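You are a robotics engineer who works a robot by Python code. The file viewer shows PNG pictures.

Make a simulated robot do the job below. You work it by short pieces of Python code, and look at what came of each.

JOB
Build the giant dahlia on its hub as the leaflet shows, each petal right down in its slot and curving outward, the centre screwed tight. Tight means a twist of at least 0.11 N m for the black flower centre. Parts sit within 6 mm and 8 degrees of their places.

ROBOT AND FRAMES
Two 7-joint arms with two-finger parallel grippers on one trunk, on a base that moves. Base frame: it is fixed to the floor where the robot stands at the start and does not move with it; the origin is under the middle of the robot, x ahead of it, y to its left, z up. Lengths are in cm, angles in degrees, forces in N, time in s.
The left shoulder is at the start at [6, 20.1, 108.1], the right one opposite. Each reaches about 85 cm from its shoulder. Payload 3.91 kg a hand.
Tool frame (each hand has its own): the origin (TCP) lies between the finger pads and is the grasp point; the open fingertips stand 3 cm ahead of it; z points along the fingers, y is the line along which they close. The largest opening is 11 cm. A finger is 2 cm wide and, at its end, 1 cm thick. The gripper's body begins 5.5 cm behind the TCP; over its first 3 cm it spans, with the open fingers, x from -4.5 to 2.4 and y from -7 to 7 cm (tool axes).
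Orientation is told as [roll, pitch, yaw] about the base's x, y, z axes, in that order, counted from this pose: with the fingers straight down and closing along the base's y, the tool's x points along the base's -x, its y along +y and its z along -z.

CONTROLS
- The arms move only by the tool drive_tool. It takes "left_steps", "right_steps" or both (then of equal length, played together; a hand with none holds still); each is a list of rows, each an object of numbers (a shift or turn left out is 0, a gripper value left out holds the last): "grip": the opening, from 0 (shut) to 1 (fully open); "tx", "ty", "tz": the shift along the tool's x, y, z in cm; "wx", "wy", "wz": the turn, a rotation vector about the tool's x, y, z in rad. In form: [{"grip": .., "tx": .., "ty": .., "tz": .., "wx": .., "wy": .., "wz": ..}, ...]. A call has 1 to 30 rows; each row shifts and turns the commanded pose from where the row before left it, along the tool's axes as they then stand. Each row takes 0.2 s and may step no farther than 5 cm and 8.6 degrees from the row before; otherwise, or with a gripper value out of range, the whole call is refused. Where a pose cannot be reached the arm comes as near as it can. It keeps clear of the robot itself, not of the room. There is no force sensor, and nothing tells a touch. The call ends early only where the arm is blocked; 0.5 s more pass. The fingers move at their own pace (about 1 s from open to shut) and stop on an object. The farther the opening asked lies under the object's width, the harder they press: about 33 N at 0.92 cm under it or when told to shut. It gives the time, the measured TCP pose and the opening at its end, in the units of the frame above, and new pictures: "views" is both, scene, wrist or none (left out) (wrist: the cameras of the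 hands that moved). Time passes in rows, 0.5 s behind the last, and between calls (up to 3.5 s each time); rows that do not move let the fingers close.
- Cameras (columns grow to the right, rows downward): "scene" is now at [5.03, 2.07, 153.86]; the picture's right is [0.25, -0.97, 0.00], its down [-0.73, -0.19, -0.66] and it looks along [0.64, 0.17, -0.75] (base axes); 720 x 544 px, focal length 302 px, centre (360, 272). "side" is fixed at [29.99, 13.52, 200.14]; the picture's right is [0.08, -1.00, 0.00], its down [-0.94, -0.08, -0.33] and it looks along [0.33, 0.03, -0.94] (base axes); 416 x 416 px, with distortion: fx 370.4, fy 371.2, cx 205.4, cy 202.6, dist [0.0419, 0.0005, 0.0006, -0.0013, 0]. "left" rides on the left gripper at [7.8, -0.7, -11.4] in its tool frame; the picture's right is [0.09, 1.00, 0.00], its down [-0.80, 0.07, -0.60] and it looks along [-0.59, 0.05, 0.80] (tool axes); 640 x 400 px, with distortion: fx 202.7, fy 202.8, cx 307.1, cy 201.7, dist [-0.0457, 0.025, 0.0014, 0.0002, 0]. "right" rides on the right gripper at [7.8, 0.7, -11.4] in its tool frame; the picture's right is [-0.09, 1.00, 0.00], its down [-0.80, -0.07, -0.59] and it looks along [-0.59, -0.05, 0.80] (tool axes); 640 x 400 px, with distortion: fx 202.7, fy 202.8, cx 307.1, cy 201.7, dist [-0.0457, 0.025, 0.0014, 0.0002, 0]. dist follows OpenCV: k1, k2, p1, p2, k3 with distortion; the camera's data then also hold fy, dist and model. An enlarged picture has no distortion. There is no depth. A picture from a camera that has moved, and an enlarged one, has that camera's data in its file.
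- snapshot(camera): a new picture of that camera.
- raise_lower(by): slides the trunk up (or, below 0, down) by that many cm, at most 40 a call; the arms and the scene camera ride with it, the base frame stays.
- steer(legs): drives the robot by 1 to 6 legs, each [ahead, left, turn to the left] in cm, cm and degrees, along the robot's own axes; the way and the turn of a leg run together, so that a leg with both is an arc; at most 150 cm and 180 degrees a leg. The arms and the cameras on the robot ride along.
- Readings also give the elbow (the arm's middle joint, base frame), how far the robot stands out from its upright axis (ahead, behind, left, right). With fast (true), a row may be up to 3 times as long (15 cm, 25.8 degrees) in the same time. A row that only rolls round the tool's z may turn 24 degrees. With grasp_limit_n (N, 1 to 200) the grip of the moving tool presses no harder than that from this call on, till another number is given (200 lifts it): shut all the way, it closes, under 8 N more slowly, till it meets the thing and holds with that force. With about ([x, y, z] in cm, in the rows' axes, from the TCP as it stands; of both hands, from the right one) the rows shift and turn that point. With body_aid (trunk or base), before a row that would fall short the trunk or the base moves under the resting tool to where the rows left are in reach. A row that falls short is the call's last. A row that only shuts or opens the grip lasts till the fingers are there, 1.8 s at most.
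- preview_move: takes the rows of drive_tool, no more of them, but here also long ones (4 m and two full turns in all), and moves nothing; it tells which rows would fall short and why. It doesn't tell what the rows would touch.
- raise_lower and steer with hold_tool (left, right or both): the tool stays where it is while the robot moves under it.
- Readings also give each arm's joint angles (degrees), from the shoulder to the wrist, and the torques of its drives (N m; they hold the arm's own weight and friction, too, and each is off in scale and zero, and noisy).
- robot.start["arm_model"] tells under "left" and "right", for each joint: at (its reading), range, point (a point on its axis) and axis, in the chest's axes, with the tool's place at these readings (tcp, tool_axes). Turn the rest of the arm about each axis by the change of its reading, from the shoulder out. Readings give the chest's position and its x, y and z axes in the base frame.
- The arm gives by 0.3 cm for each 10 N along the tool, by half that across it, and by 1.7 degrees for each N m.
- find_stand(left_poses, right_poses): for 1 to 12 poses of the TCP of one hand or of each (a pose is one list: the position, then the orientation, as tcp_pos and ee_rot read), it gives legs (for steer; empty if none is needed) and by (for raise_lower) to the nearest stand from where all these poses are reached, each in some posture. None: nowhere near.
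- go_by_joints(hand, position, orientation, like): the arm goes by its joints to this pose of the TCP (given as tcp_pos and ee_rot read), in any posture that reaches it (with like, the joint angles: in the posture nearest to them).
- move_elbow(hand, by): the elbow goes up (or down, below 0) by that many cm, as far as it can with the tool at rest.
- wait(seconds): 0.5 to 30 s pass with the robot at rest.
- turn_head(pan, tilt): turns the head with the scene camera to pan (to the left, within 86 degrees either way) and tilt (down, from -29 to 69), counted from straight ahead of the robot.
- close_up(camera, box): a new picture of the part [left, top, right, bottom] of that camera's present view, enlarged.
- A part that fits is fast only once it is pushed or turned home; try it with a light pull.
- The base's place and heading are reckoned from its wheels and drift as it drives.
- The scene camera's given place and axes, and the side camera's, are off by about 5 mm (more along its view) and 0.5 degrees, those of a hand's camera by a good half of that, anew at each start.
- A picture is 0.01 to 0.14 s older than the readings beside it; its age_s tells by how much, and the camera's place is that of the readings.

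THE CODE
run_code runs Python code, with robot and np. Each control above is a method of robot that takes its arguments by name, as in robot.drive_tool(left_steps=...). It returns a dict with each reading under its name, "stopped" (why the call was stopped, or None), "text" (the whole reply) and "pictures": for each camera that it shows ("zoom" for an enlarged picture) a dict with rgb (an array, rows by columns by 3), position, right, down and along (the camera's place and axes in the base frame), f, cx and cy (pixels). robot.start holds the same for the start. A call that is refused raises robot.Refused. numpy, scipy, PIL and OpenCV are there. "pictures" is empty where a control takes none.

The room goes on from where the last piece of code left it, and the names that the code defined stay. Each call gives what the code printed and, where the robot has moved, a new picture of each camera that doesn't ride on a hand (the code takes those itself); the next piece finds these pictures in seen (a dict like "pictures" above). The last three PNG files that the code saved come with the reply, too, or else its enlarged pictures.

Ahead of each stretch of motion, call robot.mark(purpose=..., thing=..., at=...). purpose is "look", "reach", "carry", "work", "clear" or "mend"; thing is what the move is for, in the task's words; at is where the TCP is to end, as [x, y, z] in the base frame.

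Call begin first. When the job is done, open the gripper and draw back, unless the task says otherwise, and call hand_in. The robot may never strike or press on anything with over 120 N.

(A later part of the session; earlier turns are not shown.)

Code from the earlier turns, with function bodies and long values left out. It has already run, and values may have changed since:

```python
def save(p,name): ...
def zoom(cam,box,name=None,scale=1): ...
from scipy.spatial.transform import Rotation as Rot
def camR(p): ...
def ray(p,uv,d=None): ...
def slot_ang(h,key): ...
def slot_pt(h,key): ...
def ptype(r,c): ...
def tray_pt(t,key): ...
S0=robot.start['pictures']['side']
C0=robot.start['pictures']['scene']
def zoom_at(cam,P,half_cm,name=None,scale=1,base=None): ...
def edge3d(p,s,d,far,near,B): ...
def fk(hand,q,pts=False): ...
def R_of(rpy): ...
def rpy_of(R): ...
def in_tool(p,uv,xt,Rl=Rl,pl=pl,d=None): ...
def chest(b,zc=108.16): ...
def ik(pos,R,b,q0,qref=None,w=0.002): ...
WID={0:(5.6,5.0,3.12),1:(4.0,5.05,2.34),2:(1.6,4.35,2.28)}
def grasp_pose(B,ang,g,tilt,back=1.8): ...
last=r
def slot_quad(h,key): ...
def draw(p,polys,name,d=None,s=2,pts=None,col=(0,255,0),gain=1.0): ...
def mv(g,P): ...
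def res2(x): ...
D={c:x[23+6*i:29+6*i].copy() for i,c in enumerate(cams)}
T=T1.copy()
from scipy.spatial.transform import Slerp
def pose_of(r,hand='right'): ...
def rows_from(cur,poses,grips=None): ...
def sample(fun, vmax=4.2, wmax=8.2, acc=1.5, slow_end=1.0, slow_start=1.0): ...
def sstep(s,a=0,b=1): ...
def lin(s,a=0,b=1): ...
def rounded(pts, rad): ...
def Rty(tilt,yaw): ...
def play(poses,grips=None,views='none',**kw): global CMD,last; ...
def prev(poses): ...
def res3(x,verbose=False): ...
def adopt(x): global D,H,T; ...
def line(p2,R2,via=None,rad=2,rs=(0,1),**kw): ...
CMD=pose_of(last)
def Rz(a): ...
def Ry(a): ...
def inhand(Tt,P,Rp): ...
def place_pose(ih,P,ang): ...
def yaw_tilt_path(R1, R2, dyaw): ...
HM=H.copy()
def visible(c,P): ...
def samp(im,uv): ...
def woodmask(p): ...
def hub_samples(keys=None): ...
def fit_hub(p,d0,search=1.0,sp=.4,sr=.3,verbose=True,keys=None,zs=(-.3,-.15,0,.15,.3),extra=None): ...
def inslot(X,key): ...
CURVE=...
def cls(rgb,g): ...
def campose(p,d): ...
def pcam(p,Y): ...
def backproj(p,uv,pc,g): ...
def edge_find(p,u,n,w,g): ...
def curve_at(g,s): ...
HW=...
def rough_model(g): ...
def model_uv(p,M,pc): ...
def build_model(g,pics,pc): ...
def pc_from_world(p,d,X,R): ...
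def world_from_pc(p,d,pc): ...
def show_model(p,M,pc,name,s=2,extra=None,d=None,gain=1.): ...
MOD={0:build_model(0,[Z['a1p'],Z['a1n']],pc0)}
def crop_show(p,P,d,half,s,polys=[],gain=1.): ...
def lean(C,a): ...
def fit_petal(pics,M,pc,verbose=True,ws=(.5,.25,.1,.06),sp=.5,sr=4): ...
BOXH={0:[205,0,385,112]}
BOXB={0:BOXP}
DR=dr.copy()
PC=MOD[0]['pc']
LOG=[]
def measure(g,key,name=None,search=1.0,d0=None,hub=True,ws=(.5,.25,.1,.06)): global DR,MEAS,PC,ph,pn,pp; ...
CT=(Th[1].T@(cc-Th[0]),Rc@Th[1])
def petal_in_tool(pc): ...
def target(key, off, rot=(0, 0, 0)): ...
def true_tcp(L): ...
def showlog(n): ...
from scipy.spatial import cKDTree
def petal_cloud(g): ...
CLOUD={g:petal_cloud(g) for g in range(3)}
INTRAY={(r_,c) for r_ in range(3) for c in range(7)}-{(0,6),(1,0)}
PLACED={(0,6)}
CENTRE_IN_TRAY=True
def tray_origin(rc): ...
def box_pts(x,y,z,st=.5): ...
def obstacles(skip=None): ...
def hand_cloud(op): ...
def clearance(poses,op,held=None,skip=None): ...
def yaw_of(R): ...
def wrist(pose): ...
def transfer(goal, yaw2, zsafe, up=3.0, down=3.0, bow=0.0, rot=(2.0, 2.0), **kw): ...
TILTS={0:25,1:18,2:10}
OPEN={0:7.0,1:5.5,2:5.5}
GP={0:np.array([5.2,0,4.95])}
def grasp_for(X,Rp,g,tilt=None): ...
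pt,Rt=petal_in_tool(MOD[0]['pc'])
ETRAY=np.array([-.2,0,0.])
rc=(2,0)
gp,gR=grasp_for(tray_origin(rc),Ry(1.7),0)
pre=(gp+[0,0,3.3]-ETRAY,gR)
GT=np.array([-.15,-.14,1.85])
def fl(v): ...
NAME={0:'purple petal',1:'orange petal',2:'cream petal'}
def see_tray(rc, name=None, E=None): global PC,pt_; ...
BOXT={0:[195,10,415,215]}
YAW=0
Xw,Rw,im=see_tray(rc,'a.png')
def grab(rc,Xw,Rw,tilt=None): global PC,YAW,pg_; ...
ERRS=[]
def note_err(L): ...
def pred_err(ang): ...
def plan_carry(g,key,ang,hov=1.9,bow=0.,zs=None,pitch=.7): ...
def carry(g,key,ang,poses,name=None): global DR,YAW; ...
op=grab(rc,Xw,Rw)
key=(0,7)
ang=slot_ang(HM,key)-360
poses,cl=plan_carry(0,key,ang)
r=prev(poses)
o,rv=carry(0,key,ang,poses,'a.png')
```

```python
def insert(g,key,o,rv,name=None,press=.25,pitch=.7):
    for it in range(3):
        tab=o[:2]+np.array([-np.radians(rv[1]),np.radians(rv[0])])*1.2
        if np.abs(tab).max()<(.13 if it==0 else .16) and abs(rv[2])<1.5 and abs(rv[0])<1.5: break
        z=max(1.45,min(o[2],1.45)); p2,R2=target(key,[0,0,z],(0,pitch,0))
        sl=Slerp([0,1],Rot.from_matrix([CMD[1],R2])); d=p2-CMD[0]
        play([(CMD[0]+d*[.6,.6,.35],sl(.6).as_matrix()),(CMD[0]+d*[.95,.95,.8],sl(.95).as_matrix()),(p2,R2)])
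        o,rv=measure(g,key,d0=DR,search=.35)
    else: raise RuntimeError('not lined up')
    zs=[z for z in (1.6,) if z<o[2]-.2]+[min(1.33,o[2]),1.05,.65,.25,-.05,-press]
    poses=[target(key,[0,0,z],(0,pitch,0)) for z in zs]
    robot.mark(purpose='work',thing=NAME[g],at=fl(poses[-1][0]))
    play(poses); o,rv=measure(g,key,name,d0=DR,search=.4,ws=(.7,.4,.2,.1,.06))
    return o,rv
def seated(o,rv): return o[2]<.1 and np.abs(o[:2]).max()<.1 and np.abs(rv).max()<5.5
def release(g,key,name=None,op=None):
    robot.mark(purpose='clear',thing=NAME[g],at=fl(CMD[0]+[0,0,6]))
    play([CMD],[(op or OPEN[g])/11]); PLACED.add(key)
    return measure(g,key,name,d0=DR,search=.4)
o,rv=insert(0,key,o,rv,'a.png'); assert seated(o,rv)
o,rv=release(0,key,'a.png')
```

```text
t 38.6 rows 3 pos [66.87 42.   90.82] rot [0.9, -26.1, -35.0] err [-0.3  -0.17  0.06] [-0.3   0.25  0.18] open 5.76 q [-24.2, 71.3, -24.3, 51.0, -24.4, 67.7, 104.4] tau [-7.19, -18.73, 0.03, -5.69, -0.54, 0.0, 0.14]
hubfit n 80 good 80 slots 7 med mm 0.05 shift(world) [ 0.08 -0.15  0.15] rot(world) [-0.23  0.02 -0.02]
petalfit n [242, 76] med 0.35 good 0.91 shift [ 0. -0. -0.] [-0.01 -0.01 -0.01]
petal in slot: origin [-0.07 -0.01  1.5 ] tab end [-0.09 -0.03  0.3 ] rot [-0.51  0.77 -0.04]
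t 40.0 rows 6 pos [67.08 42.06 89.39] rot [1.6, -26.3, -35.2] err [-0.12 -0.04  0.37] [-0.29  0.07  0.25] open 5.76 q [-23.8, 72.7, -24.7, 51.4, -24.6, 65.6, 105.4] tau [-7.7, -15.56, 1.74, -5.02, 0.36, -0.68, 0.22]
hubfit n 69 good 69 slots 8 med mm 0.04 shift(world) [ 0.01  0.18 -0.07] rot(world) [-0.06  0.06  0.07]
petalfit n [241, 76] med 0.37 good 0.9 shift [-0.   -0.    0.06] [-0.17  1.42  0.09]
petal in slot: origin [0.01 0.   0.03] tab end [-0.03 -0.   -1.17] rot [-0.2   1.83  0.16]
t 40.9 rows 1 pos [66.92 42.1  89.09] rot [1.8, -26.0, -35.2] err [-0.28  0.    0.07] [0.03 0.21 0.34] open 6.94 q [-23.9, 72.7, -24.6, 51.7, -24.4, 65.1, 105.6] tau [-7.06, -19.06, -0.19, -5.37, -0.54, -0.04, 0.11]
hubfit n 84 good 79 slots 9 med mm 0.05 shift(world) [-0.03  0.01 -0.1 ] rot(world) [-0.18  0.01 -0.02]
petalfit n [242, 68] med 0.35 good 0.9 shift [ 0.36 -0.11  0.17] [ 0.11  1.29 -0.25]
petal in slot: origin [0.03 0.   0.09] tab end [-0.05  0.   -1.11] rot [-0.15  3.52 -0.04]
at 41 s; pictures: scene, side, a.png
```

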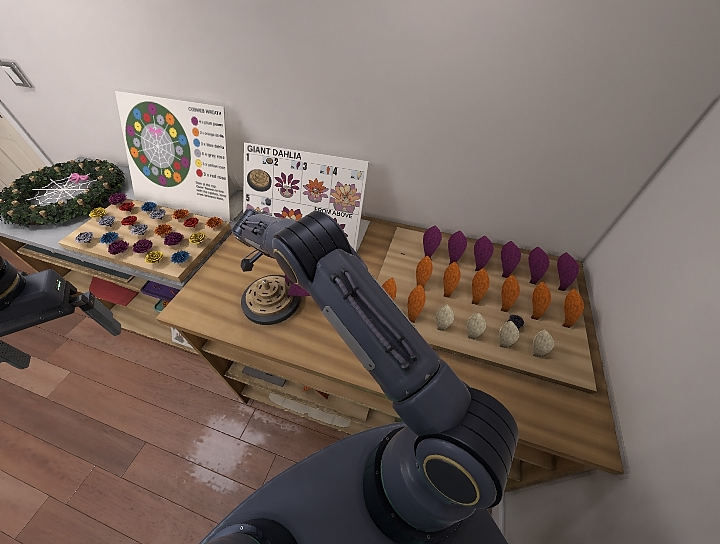

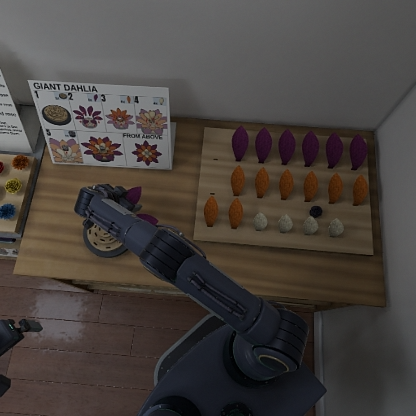

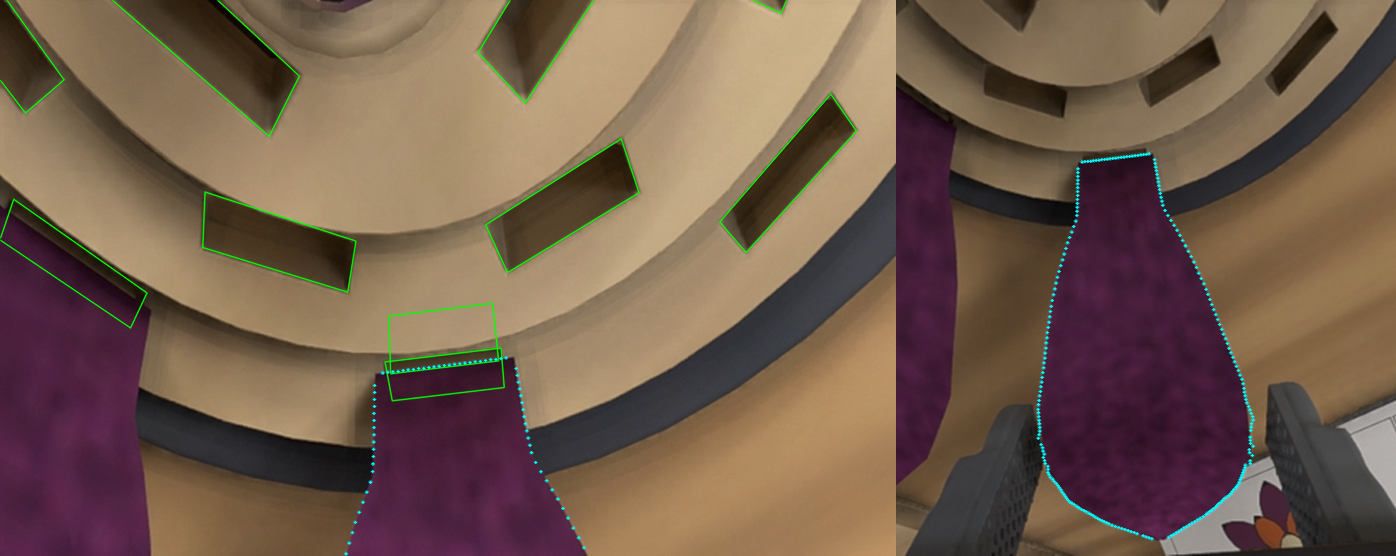

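```python
import io,contextlib
COUNT={0:2,1:0,2:0}; ETRAY=-np.array([.24,.25,-.05])
def quiet(f,*a,**k):
    b=io.StringIO()
    try:
        with contextlib.redirect_stdout(b): return f(*a,**k)
    except Exception:
        print(b.getvalue()); raise
    finally: quiet.out=b.getvalue()
def check_reach(poses):
    rows=rows_from(CMD,poses)
    if len(rows)>30:
        k=len(poses)-30; sub=[p for i,p in enumerate(poses) if not (i>=6 and i%2==0 and i<6+2*k)]; rows=rows_from(CMD,sub)
    t=robot.preview_move(right_steps=rows)['text']
    if 'every row is in reach' not in t: print(t); raise RuntimeError('reach')
def fetch(rc,tilt=None,bow=0.,opn=None,zsafe=None):
    global YAW,ETRAY,IMT,Xw,Rw
    g=ptype(*rc); gp,gR=grasp_for(tray_origin(rc),Ry(1.7),g,tilt); pre=(gp+[0,0,3.3]-ETRAY,gR)
    poses=transfer(pre,0,zsafe or max(95.5,CMD[0][2]+5.5),bow=bow,slow_start=.8,slow_end=.8); cl=clearance(poses,last['right_opening']); print('reach clear',cl.round(1))
    assert cl[3:].min()>.8; check_reach(poses)
    robot.mark(purpose='reach',thing='%s %d'%(NAME[g],COUNT[g]+1),at=fl(gp))
    quiet(play,poses,[None]*5+[(opn or OPEN[g])/11]*(len(poses)-5) if abs(last['right_opening']-(opn or OPEN[g]))>.3 else None); YAW=0
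    Xw,Rw,IMT=see_tray(rc); d=Xw-tray_origin(rc)
    assert fit_petal.n[0]>.6*len(MOD[g]['P']) and fit_petal.med<.9 and np.abs(d+ETRAY).max()<.6
    ETRAY=.4*ETRAY-.6*d
def pick(rc,tilt=None):
    g=ptype(*rc); op=quiet(grab,rc,Xw,Rw,tilt); print('opening',op,quiet.out.splitlines()[-1]); assert abs(op-GRIPW[g])<.2
GRIPW={0:5.77}
def bring(g,key,ang,bow=0.,**k):
    poses,cl=plan_carry(g,key,ang,bow=bow,**k); assert cl[4:-4].min()>.9; check_reach(poses)
    robot.mark(purpose='carry',thing='%s %d'%(NAME[g],COUNT[g]+1),at=fl(poses[-1][0]-[0,0,1.9]))
    o,rv=quiet(carry,g,key,ang,poses,'a.png'); print(quiet.out)
    assert fit_hub.n>30 and fit_petal.med<.9 and np.abs(o[:2]).max()<.7
    return o,rv
def seat(g,key,o,rv,op=None):
    o,rv=quiet(insert,g,key,o,rv,'a.png'); print('\n'.join(l for l in quiet.out.splitlines() if l.startswith(('petal in','hubfit')))); assert seated(o,rv)
    o,rv=quiet(release,g,key,'a.png',op); print('released:',quiet.out.splitlines()[-1]); COUNT[g]+=1
    assert o[2]<.2
def do_petal(rc,key,ang,tilt=None,bow=0.,bow0=0.):
    g=ptype(*rc); fetch(rc,tilt,bow0); pick(rc,tilt); o,rv=bring(g,key,ang,bow); seat(g,key,o,rv)
do_petal((2,1),(0,0),slot_ang(HM,(0,0)))
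```

```text
reach clear [0.5 0.5 1.7 3.9 4.6 5.2 7.5 6.4 5.8 6.1 7.2 6.4 5.7 4.  2.1 1.3]
petalfit n [234] med 0.45 good 0.9 shift [-0.12 -0.34 -0.14] [ 0.22 -0.09  0.29]
tray petal (cmd frame) minus model [ 0.13 -0.09 -0.19] rot [0.23 1.61 0.29]
opening 5.76 grip point in tool [-0.26 -0.16  1.82] pitch [0.06 2.07 0.08]
clear [1.2 1.2 1.4 3.3 4.3 4.7 6.1 7.5 6.3 4.8 4.7 5.7 3.1 2.8 2.8 3.2 3.5 2.5 2.  1.7]
t 52.7 rows 20 pos [68.07 49.54 91.31] rot [0.0, -26.1, 11.0] err [-0.46 -0.26  0.14] [0.31 0.29 0.31] open 5.76 q [-19.9, 71.4, -12.4, 47.3, -34.2, 53.8, 66.0] tau [-7.12, -19.86, 1.08, -5.61, -0.45, -0.38, 0.06]
hubfit n 91 good 91 slots 7 med mm 0.05 shift(world) [-0.41 -0.2   0.08] rot(world) [-0.21  0.29 -0.04]
petalfit n [226, 74] med 0.41 good 0.89 shift [ 0.01  0.   -0.05] [ 0.06 -1.33 -0.07]
petal in slot: origin [-0.4  -0.15  1.82] tab end [-0.39 -0.15  0.62] rot [-0.09 -0.3  -0.11]
true-cmd (array([-0.59,  0.08, -0.1 ]), array([0.09, 0.31, 0.02]))

hubfit n 89 good 89 slots 7 med mm 0.04 shift(world) [0.04 0.05 0.09] rot(world) [-0.03  0.06  0.1 ]
petal in slot: origin [0.09 0.01 1.47] tab end [ 0.09 -0.    0.27] rot [-0.36  0.32 -0.14]
hubfit n 90 good 90 slots 7 med mm 0.04 shift(world) [-0.01 -0.12 -0.05] rot(world) [ 0.03  0.02 -0.07]
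petal in slot: origin [0.01 0.02 0.03] tab end [-0.03  0.02 -1.17] rot [ 0.05  1.84 -0.19]
released: petal in slot: origin [0.03 0.02 0.04] tab end [-0.04  0.02 -1.16] rot [ 0.04  3.54 -0.09]
at 56 s; pictures: scene, side, a.png
```

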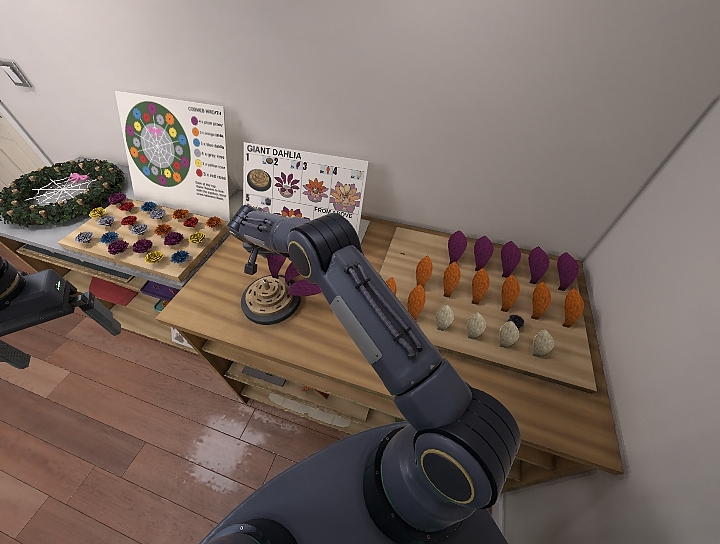

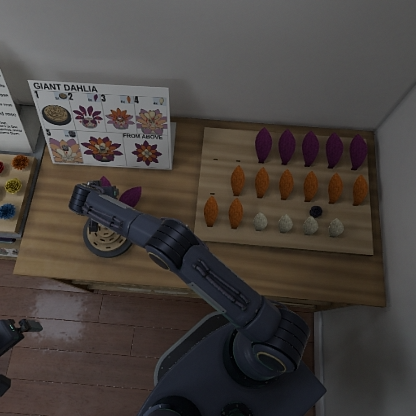

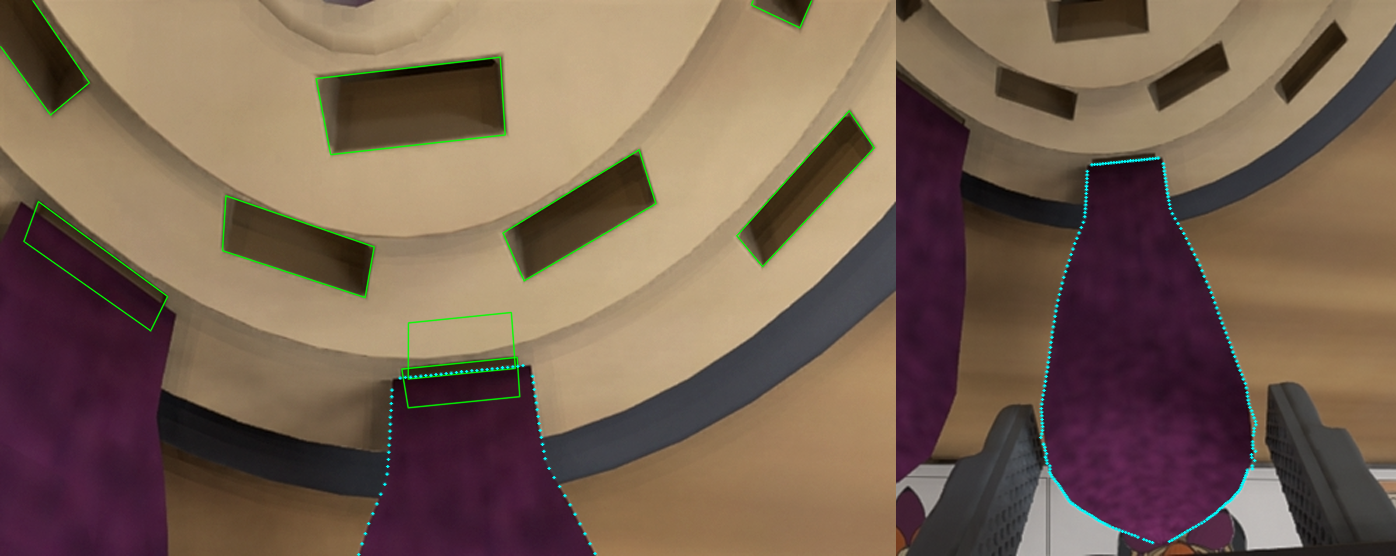

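```python
def pred_err(ang):
    a=np.radians([e[0] for e in ERRS]); n=len(a); ix=np.arange(n)
    def kxy(a1,i1,a2,i2):
        da=a1[:,None]-a2[None]; di=np.abs(i1[:,None]-i2[None])
        return .3**2+.3**2*np.exp(1j*da)+.12**2*np.exp(-(da/1.0)**2)+.12**2*np.exp(-di/5.)
    def kz(a1,i1,a2,i2):
        da=a1[:,None]-a2[None]; di=np.abs(i1[:,None]-i2[None])
        return .2**2+.08**2*np.cos(da)+.05**2*np.exp(-(da/1.0)**2)+.05**2*np.exp(-di/5.)
    q=(np.array([np.radians(ang)]),np.array([n]))
    E=np.array([e[1] for e in ERRS]); W=np.array([e[2] for e in ERRS])
    wx=kxy(*q,a,ix)@np.linalg.inv(kxy(a,ix,a,ix)+.08**2*np.eye(n)); wz=kz(*q,a,ix)@np.linalg.inv(kz(a,ix,a,ix)+.06**2*np.eye(n))
    xy=(wx@(E[:,0]+1j*E[:,1]))[0]; wxy=(wx@(W[:,0]+1j*W[:,1]))[0]
    return np.array([xy.real,xy.imag,(wz@E[:,2])[0]]),np.array([wxy.real,wxy.imag,(wz@W[:,2])[0]])
print(pred_err(55.5))
do_petal((2,2),(0,1),slot_ang(HM,(0,1)))
```

```text
(array([-0.48, -0.22, -0.09]), array([-0.,  0.,  0.]))
reach clear [0.5 0.5 1.8 3.9 4.4 4.8 5.1 5.8 7.8 6.5 6.5 7.  6.  6.3 6.1 5.6 4.  2.1 1.3]
petalfit n [239] med 0.51 good 0.88 shift [-0.08 -0.06  0.08] [-0.13  0.13 -0.1 ]
tray petal (cmd frame) minus model [ 0.08 -0.02 -0.04] rot [-0.14  1.83 -0.1 ]
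opening 5.77 grip point in tool [-0.23 -0.16  1.88] pitch [-0.13  1.87  0.13]
clear [1.2 1.2 1.6 3.8 4.4 3.8 3.2 3.6 5.3 7.5 5.3 5.3 6.7 5.4 3.  2.7 2.8 3.3 4.2 3.6 2.6 2.3 2. ]
t 68.3 rows 23 pos [64.15 56.78 91.41] rot [0.2, -26.4, 55.3] err [-0.44  0.08  0.2 ] [0.12 0.08 0.08] open 5.77 q [-13.2, 73.6, 7.8, 42.6, -37.8, 46.7, 21.2] tau [-7.01, -19.65, 3.03, -6.46, -0.16, -0.47, 0.06]
hubfit n 82 good 82 slots 5 med mm 0.05 shift(world) [-0.02  0.15 -0.04] rot(world) [ 0.05 -0.07 -0.01]
petalfit n [233, 75] med 0.37 good 0.9 shift [ 0.    0.   -0.03] [ 0.12 -0.85 -0.  ]
petal in slot: origin [0.2  0.11 1.8 ] tab end [0.2  0.11 0.6 ] rot [ 0.09 -0.23 -0.01]
true-cmd (array([-0.49, -0.06, -0.12]), array([-0.04,  0.11,  0.  ]))

hubfit n 81 good 81 slots 8 med mm 0.04 shift(world) [0.04 0.01 0.15] rot(world) [ 0.09  0.   -0.01]
petal in slot: origin [-0.09 -0.11  1.52] tab end [-0.1  -0.11  0.32] rot [-0.03  0.52 -0.12]
hubfit n 82 good 82 slots 8 med mm 0.05 shift(world) [-0.15 -0.01  0.05] rot(world) [ 0.05  0.13 -0.02]
petal in slot: origin [ 0.01 -0.04  0.05] tab end [-0.02 -0.04 -1.15] rot [-0.05  1.73 -0.17]
released: petal in slot: origin [ 0.03 -0.04  0.04] tab end [-0.04 -0.04 -1.16] rot [0.21 3.57 0.08]
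at 72 s; pictures: scene, side, a.png
```

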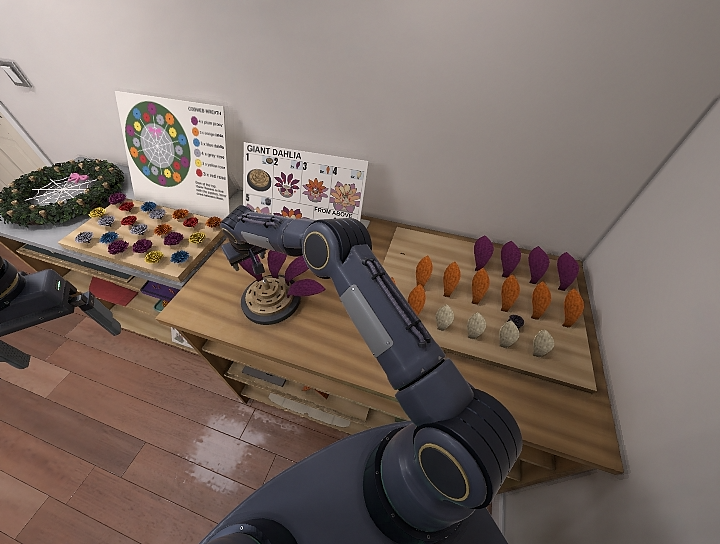

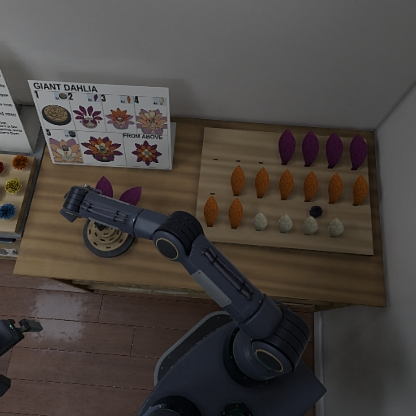

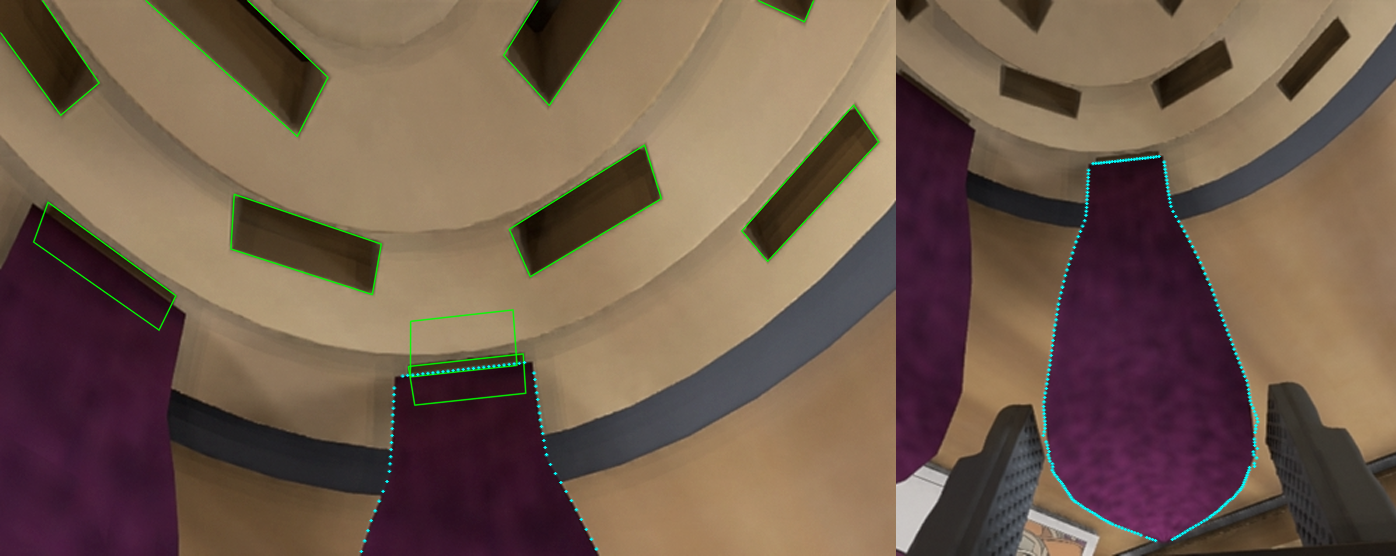

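```python
do_petal((2,3),(0,2),slot_ang(HM,(0,2)))
```

```text
reach clear [0.4 0.4 2.1 4.1 4.4 4.7 4.5 4.4 4.4 5.4 8.4 8.9 7.7 5.8 5.6 6.2 6.2 5.9 5.6 4.1 2.2 1.4]
petalfit n [243] med 0.44 good 0.87 shift [-0.13  0.13 -0.09] [0.03 0.14 0.2 ]
tray petal (cmd frame) minus model [-0.03  0.13 -0.16] rot [0.03 1.84 0.2 ]
opening 5.76 grip point in tool [-0.38 -0.16  1.86] pitch [-1.05  1.5  -0.31]
clear [1.4 1.4 1.7 3.7 4.5 4.  3.4 3.6 3.2 3.3 4.3 6.5 6.7 8.1 8.5 7.1 4.5 2.9 2.9 3.5 1.9 1.6 3.2 2.6 2.1 1.8]
t 86.2 rows 26 pos [56.3  58.05 91.53] rot [1.3, -26.1, 100.5] err [-0.54 -0.06  0.34] [0.16 0.04 0.01] open 5.76 q [-6.6, 75.3, 28.1, 43.6, -34.7, 53.1, -28.4] tau [-6.85, -20.38, 4.13, -4.36, 0.14, -0.55, 0.07]
hubfit n 96 good 95 slots 7 med mm 0.04 shift(world) [ 0.06 -0.16  0.16] rot(world) [ 0.06  0.02 -0.11]
petalfit n [240, 72] med 0.43 good 0.88 shift [-0.01  0.    0.01] [ 0.08  0.27 -0.04]
petal in slot: origin [-0.18 -0.04  2.09] tab end [-0.2  -0.03  0.89] rot [ 0.09  0.9  -0.15]
true-cmd (array([-0.13, -0.4 ,  0.03]), array([-0.04, -0.11, -0.12]))

hubfit n 97 good 97 slots 7 med mm 0.05 shift(world) [-0.12  0.11 -0.04] rot(world) [-0.15  0.03 -0.13]
petal in slot: origin [-0.12  0.02  1.47] tab end [-0.14  0.02  0.27] rot [ 0.07  1.07 -0.24]
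hubfit n 72 good 72 slots 7 med mm 0.04 shift(world) [ 0.09 -0.09  0.05] rot(world) [-0.09  0.1  -0.02]
petal in slot: origin [-0.01 -0.04  0.04] tab end [-0.06 -0.04 -1.16] rot [0.06 2.04 0.01]
released: petal in slot: origin [ 0.01 -0.04  0.05] tab end [-0.07 -0.04 -1.15] rot [ 0.08  3.75 -0.07]
at 90 s; pictures: scene, side, a.png
```

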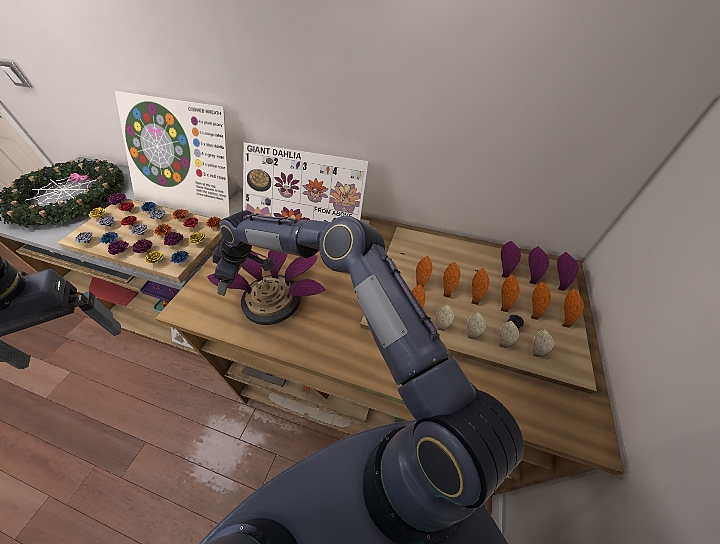

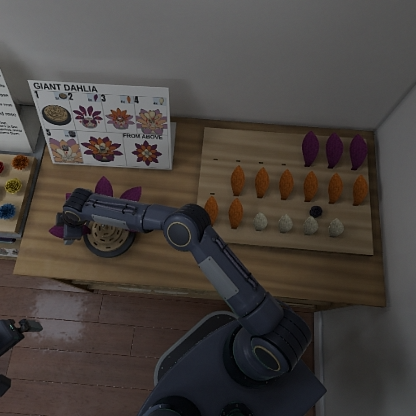

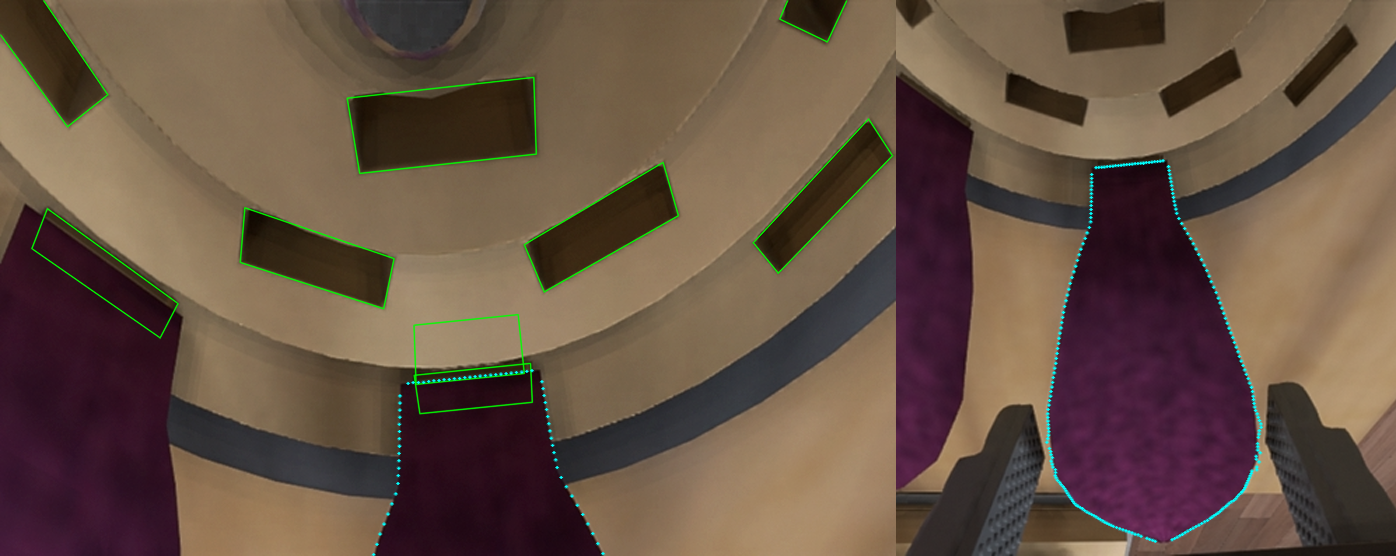

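```python
class Poses(list): split=None
def transfer(goal,yaw2,zsafe,up=3.,down=3.,bow=0.,rot=(2.0,2.0),**kw):
    w1,w2=wrist(CMD),wrist(goal); h1=max(zsafe-CMD[0][2],.3); h2=max(zsafe-goal[0][2],.3)
    a=w1+[0,0,h1]; b=w2+[0,0,h2]; pts=[w1,a,b,w2]; rad=[min(up,h1),min(down,h2)]
    if bow: pts=[w1,a,(a+b)/2+[-bow,-bow*.4,1.0],b,w2]; rad=[rad[0],30,rad[1]]
    path=rounded(pts,rad); rf=yaw_tilt_path(CMD[1],goal[1],yaw2-YAW)
    s0=max(h1-rot[0],0)/path.L; s1=1-max(h2-rot[1],0)/path.L
    def f(s):
        u=lin(s,s0,s1); u=.85*u+.15*sstep(u); R=rf(u); return path(s)+20.5*R[:,2],R
    k=dict(vmax=4.85,wmax=8.45,acc=1.7); k.update(kw)
    P=Poses(sample(f,**k))
    if len(P)>30:
        early=abs(yaw2)<abs(YAW)
        for sp in (np.arange(s0+.02,.6,.02) if early else np.arange(s1-.01,.4,-.02)):
            A=sample(lambda s:f(s*sp),**{**k,'slow_end':1.5}); B_=sample(lambda s:f(sp+s*(1-sp)),**{**k,'slow_start':1.5})
            if len(A)<=30 and len(B_)<=30: break
        P=Poses(A+B_); P.split=len(A)
    return P
def play(poses,grips=None,**kw):
    global CMD,last
    rows=rows_from(CMD,poses,grips); sp=getattr(poses,'split',None); parts=[rows[:sp],rows[sp:]] if sp else [rows]
    for part in parts:
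        r=robot.drive_tool(right_steps=part,**kw); last=r
        if r['stopped']:
            print('STOPPED',r['stopped'],r['text']); CMD=pose_of(r); raise RuntimeError('stopped')
    CMD=poses[-1]; p,R=pose_of(r)
    print('t',r['time_s'],'rows',[len(a) for a in parts],'pos',p,'rot',r['right_ee_rot'],'err',p-CMD[0],np.degrees(Rot.from_matrix(R@CMD[1].T).as_rotvec()),'open',r['right_opening'],'q',r['right_joint angles'],'tau',r['right_joint torques'])
    return r
def check_reach(poses):
    sub=list(poses)
    if len(sub)>30: sub=[sub[int(round(i))] for i in np.linspace(0,len(sub)-1,30)]
    t=robot.preview_move(right_steps=rows_from(CMD,sub))['text']
    if 'every row is in reach' not in t: print(t); raise RuntimeError('reach')
do_petal((2,4),(0,3),slot_ang(HM,(0,3)))
```

```text
reach clear [ 0.5  0.5  2.2  4.4  3.5  3.2  4.   4.4  4.6  5.7  8.  10.5  7.6  5.3  5.1  4.8  4.8  6.3  5.8  5.5  4.2  2.2  1.3]
petalfit n [240] med 0.46 good 0.87 shift [ 0.09 -0.03  0.05] [-0.11  0.08 -0.26]
tray petal (cmd frame) minus model [ 0.11  0.06 -0.08] rot [-0.11  1.78 -0.26]
opening 5.77 grip point in tool [-0.12 -0.15  1.9 ] pitch [-0.05  1.49  0.11]
clear [1.3 1.3 1.9 4.4 4.6 3.5 3.4 3.1 3.2 3.5 3.8 4.  3.7 4.9 7.3 5.1 2.8 2.7 3.  2.8 1.6 2.5 2.7 2.4 2.1]
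t 103.9 rows [25] pos [49.38 54.02 91.6 ] rot [0.2, -26.3, 145.1] err [-0.56 -0.06  0.36] [ 0.24  0.2  -0.1 ] open 5.77 q [-2.7, 76.0, 40.1, 48.3, -34.8, 67.5, -68.3] tau [-6.82, -19.73, 5.24, -3.04, 0.29, -0.32, 0.08]
hubfit n 85 good 85 slots 5 med mm 0.04 shift(world) [0.04 0.02 0.09] rot(world) [ 0.19  0.15 -0.03]
petalfit n [238, 76] med 0.46 good 0.86 shift [-0.01  0.    0.01] [ 0.13 -0.05  0.04]
petal in slot: origin [ 0.03 -0.05  2.02] tab end [ 0.02 -0.05  0.82] rot [0.06 0.42 0.  ]
true-cmd (array([ 0.2 , -0.28,  0.08]), array([ 0.25, -0.14, -0.15]))

hubfit n 79 good 78 slots 7 med mm 0.04 shift(world) [-0.02 -0.16  0.04] rot(world) [-0.02  0.02 -0.15]
petal in slot: origin [-0.03 -0.03  0.06] tab end [-0.07 -0.03 -1.14] rot [ 0.03  1.55 -0.03]
released: petal in slot: origin [ 0.01 -0.03  0.09] tab end [-0.06 -0.03 -1.11] rot [-0.02  3.5   0.09]
at 107 s; pictures: scene, side, a.png
```

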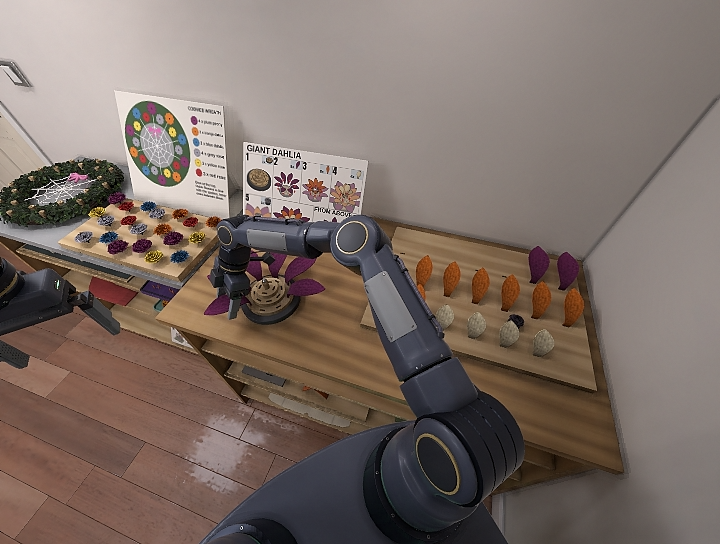

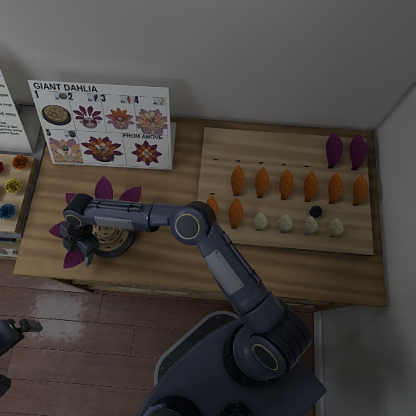

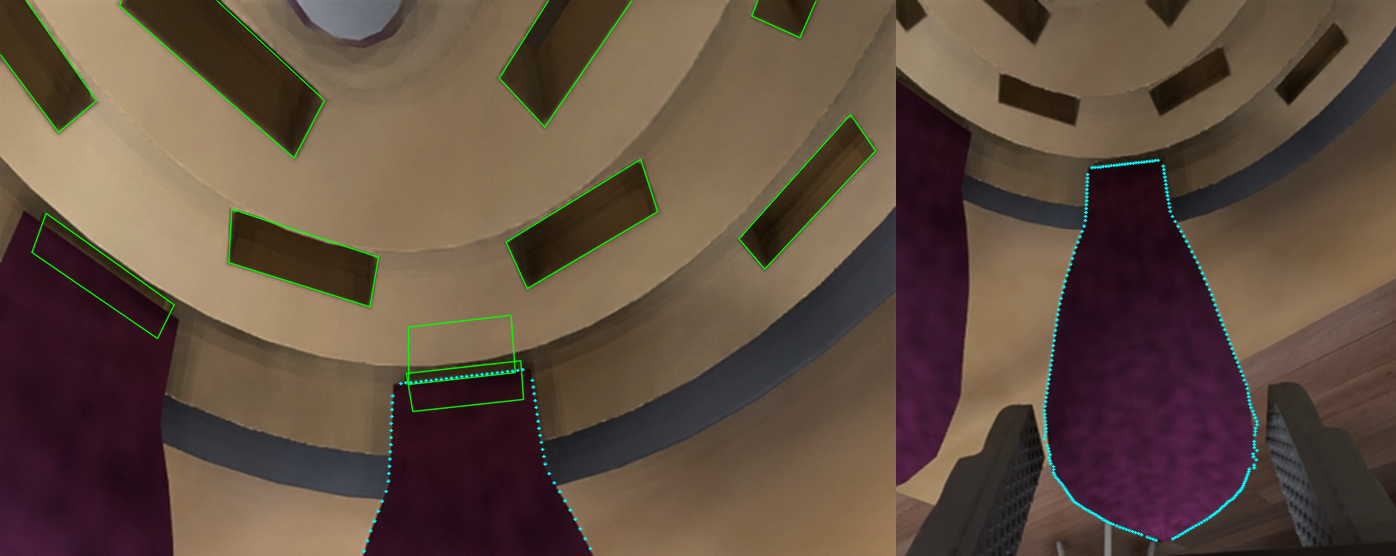

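```python
do_petal((2,5),(0,4),slot_ang(HM,(0,4)))
```

```text
reach clear [0.5 0.5 2.4 5.  3.1 3.2 4.7 4.4 4.4 5.1 7.7 6.2 5.1 4.7 4.7 5.1 4.8 4.7 6.2 5.9 5.5 4.3 2.3 1.4]
petalfit n [237] med 0.4 good 0.88 shift [ 0.14  0.09 -0.05] [-0.1   0.2   0.09]
tray petal (cmd frame) minus model [ 0.21  0.15 -0.14] rot [-0.1   1.9   0.09]
opening 5.77 grip point in tool [-0.15 -0.16  1.77] pitch [-0.49  1.7   0.27]
clear [1.4 1.4 1.9 4.4 4.6 3.6 3.6 3.  3.  3.5 3.6 4.1 3.9 3.9 3.  3.  3.7 5.2 6.5 3.8 2.7 2.7 2.7 2.9 3.8 4.8 4.4 2.8 2.4 2.1]
t 122.0 rows [30] pos [47.74 46.   91.28] rot [1.1, -26.1, -169.9] err [-0.49 -0.16  0.19] [-0.13 -0.18  0.09] open 5.77 q [0.4, 76.1, 45.1, 52.5, -39.5, 87.0, -106.2] tau [-6.9, -19.24, 5.86, -2.2, 0.34, 0.0, 0.09]
hubfit n 88 good 87 slots 6 med mm 0.02 shift(world) [ 0.08 -0.03  0.04] rot(world) [-0.1  -0.09  0.02]
petalfit n [238, 76] med 0.4 good 0.88 shift [-0.01  0.    0.02] [0.11 0.1  0.  ]
petal in slot: origin [-0.11  0.09  1.96] tab end [-0.13  0.09  0.76] rot [0.23 0.86 0.03]
true-cmd (array([ 0.48, -0.08,  0.02]), array([ 0.27, -0.29, -0.1 ]))

hubfit n 95 good 95 slots 7 med mm 0.03 shift(world) [ 0.04 -0.08 -0.02] rot(world) [-0.14 -0.04 -0.06]
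petal in slot: origin [-0.13  0.    1.52] tab end [-0.14  0.    0.32] rot [-0.02  0.86  0.02]
hubfit n 94 good 89 slots 6 med mm 0.04 shift(world) [ 0.03 -0.13 -0.06] rot(world) [ 0.11 -0.05  0.07]
petal in slot: origin [-0.01  0.02  0.06] tab end [-0.05  0.02 -1.14] rot [ 0.04  1.7  -0.01]
released: petal in slot: origin [0.02 0.01 0.08] tab end [-0.05  0.01 -1.11] rot [-0.1   3.49  0.03]
at 125 s; pictures: scene, side, a.png
```

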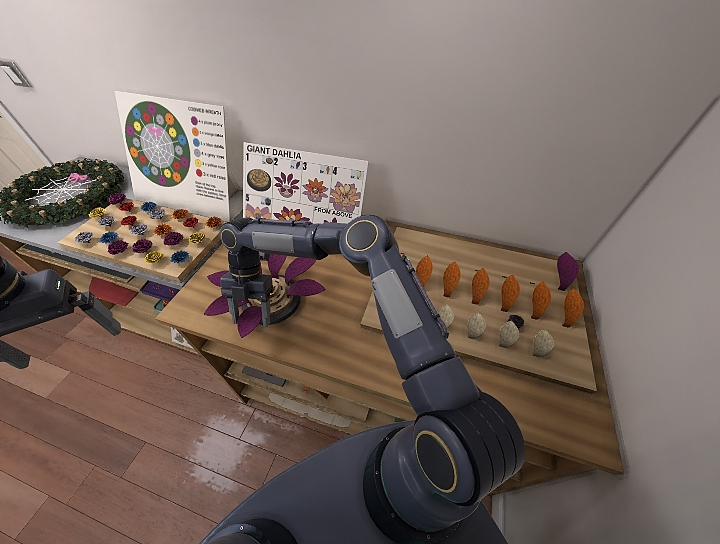

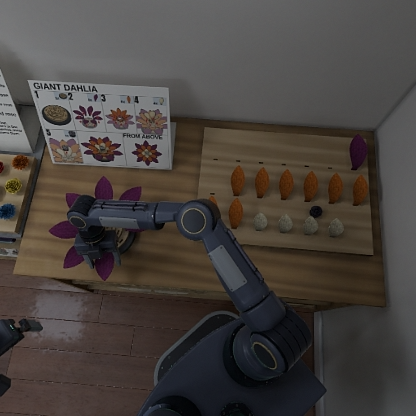

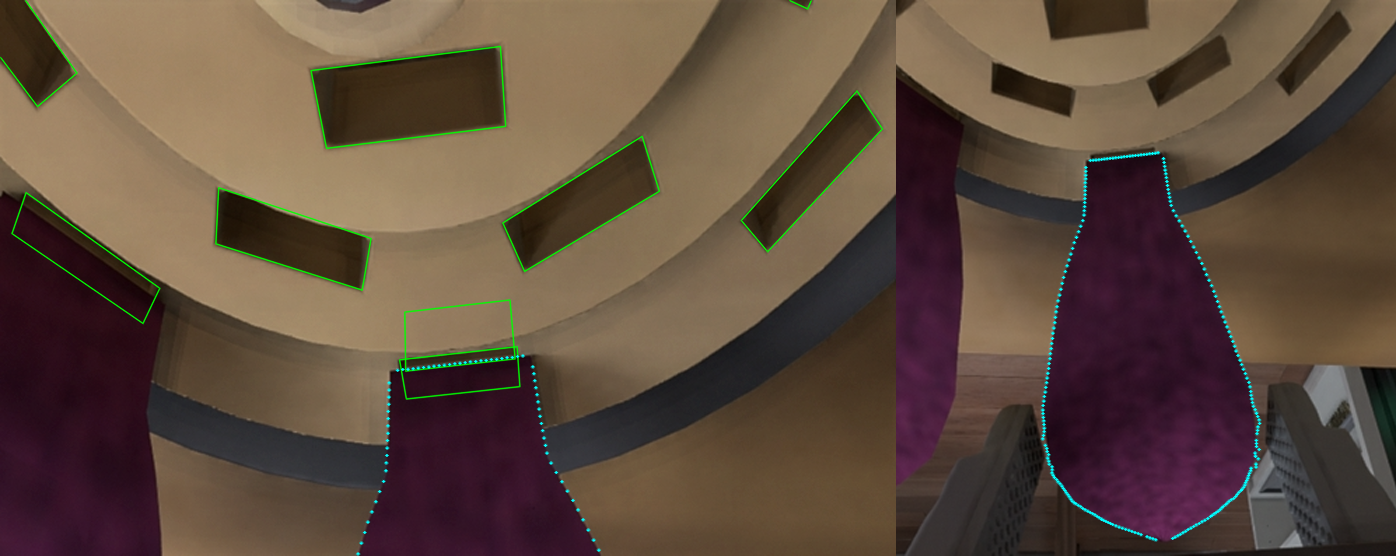

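```python
def plane(p,a,b,d):
    c,v1=ray(p,a,d); _,v2=ray(p,b,d); n=np.cross(v1,v2); return n/np.linalg.norm(n),c
n1,c1=plane(C0,(688,1),(551,219),D['scene']); n2,c2=plane(S0,(415,83),(376,130),D['side'])
for z in (85,110):
    print('wall corner',np.linalg.solve([n1,n2,[0,0,1]],[n1@c1,n2@c2,z]))
fetch((2,6)); save(IMT,'a.png'); print(last['right_elbow'],last['right_joint angles'])
```

```text
wall corner [ 99.1  -38.49  85.  ]
wall corner [102.75 -40.9  110.  ]
reach clear [0.5 0.5 2.2 4.4 5.  5.4 5.5 4.5 4.4 4.4 5.1 7.1 6.6 5.3 5.2 5.1 4.8 4.8 4.7 5.1 4.8 4.7 6.3 5.8 4.9 2.3 1.9 1.3]
petalfit n [224] med 0.47 good 0.87 shift [-0.09  0.09  0.4 ] [ 0.04 -0.2   0.02]
tray petal (cmd frame) minus model [0.09 0.21 0.27] rot [0.04 1.5  0.02]
[55.88, -22.18, 119.97] [77.1, 50.2, 14.1, 40.7, -6.6, 48.7, -28.0]
at 131 s; pictures: scene, side, a.png
```

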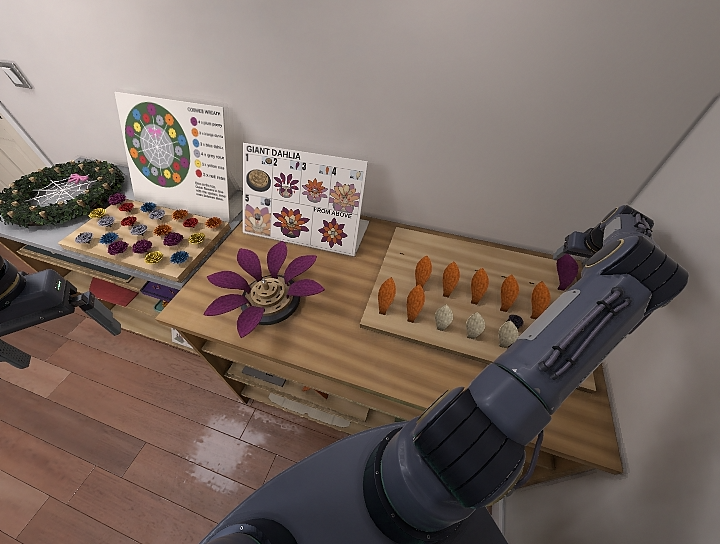

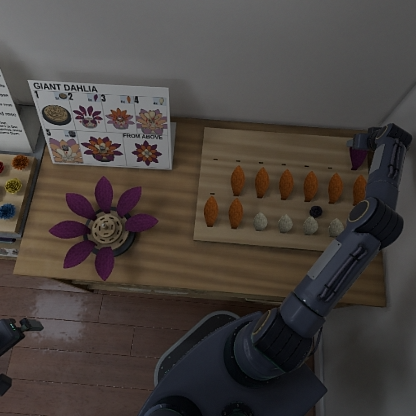

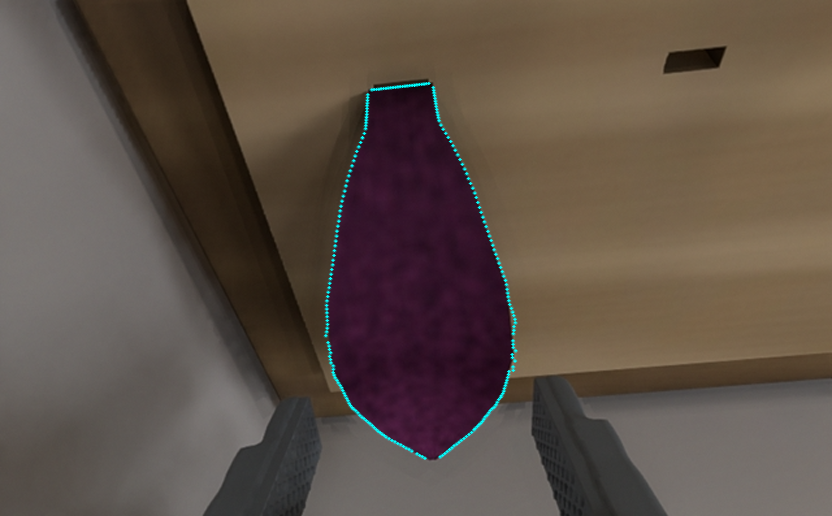

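```python
pick((2,6)); key=(0,5); ang=slot_ang(HM,key)
o,rv=bring(0,key,ang); seat(0,key,o,rv)
```

```text
opening 5.74 grip point in tool [ 0.04 -0.16  2.1 ] pitch [-0.63  1.44  0.07]
clear [1.9 1.9 1.9 2.1 3.4 3.7 3.7 3.1 3.1 3.5 3.5 3.7 4.2 4.7 4.3 3.1 3.1 3.5 3.6 3.8 4.3 5.3 6.6 6.8 5.2 4.2 3.5 3.1 3.  3.  3.1 3.3 3.9 3.7 2.7 2.4 2.2]
t 143.3 rows [30, 7] pos [52.44 39.34 91.54] rot [0.8, -26.4, -124.6] err [-0.08 -0.07 -0.  ] [-0.18  0.12  0.19] open 5.74 q [2.4, 75.4, 46.8, 54.4, -52.7, 102.7, -147.8] tau [-6.7, -18.66, 5.41, -2.0, 0.1, 0.26, 0.16]
hubfit n 67 good 67 slots 6 med mm 0.03 shift(world) [ 0.2   0.16 -0.12] rot(world) [-0.22  0.07  0.1 ]
petalfit n [239, 80] med 0.38 good 0.89 shift [-0.02  0.    0.01] [-0.   -0.35 -0.13]
petal in slot: origin [-0.18  0.11  1.8 ] tab end [-0.18  0.12  0.6 ] rot [ 0.06  0.13 -0.04]
true-cmd (array([ 0.6 ,  0.35, -0.17]), array([ 0.19, -0.11,  0.03]))

hubfit n 65 good 65 slots 5 med mm 0.03 shift(world) [ 0.09 -0.07  0.03] rot(world) [-0.12  0.01  0.05]
petal in slot: origin [-0.03  0.    1.57] tab end [-0.04 -0.    0.37] rot [-0.06  0.72 -0.12]
hubfit n 71 good 71 slots 8 med mm 0.03 shift(world) [ 0.07  0.05 -0.05] rot(world) [-0.11  0.05 -0.02]
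petal in slot: origin [0.01 0.04 0.07] tab end [-0.04  0.04 -1.13] rot [-0.07  2.12 -0.11]
released: petal in slot: origin [0.02 0.04 0.1 ] tab end [-0.05  0.04 -1.1 ] rot [ 0.05  3.41 -0.02]
at 147 s; pictures: scene, side, a.png
```

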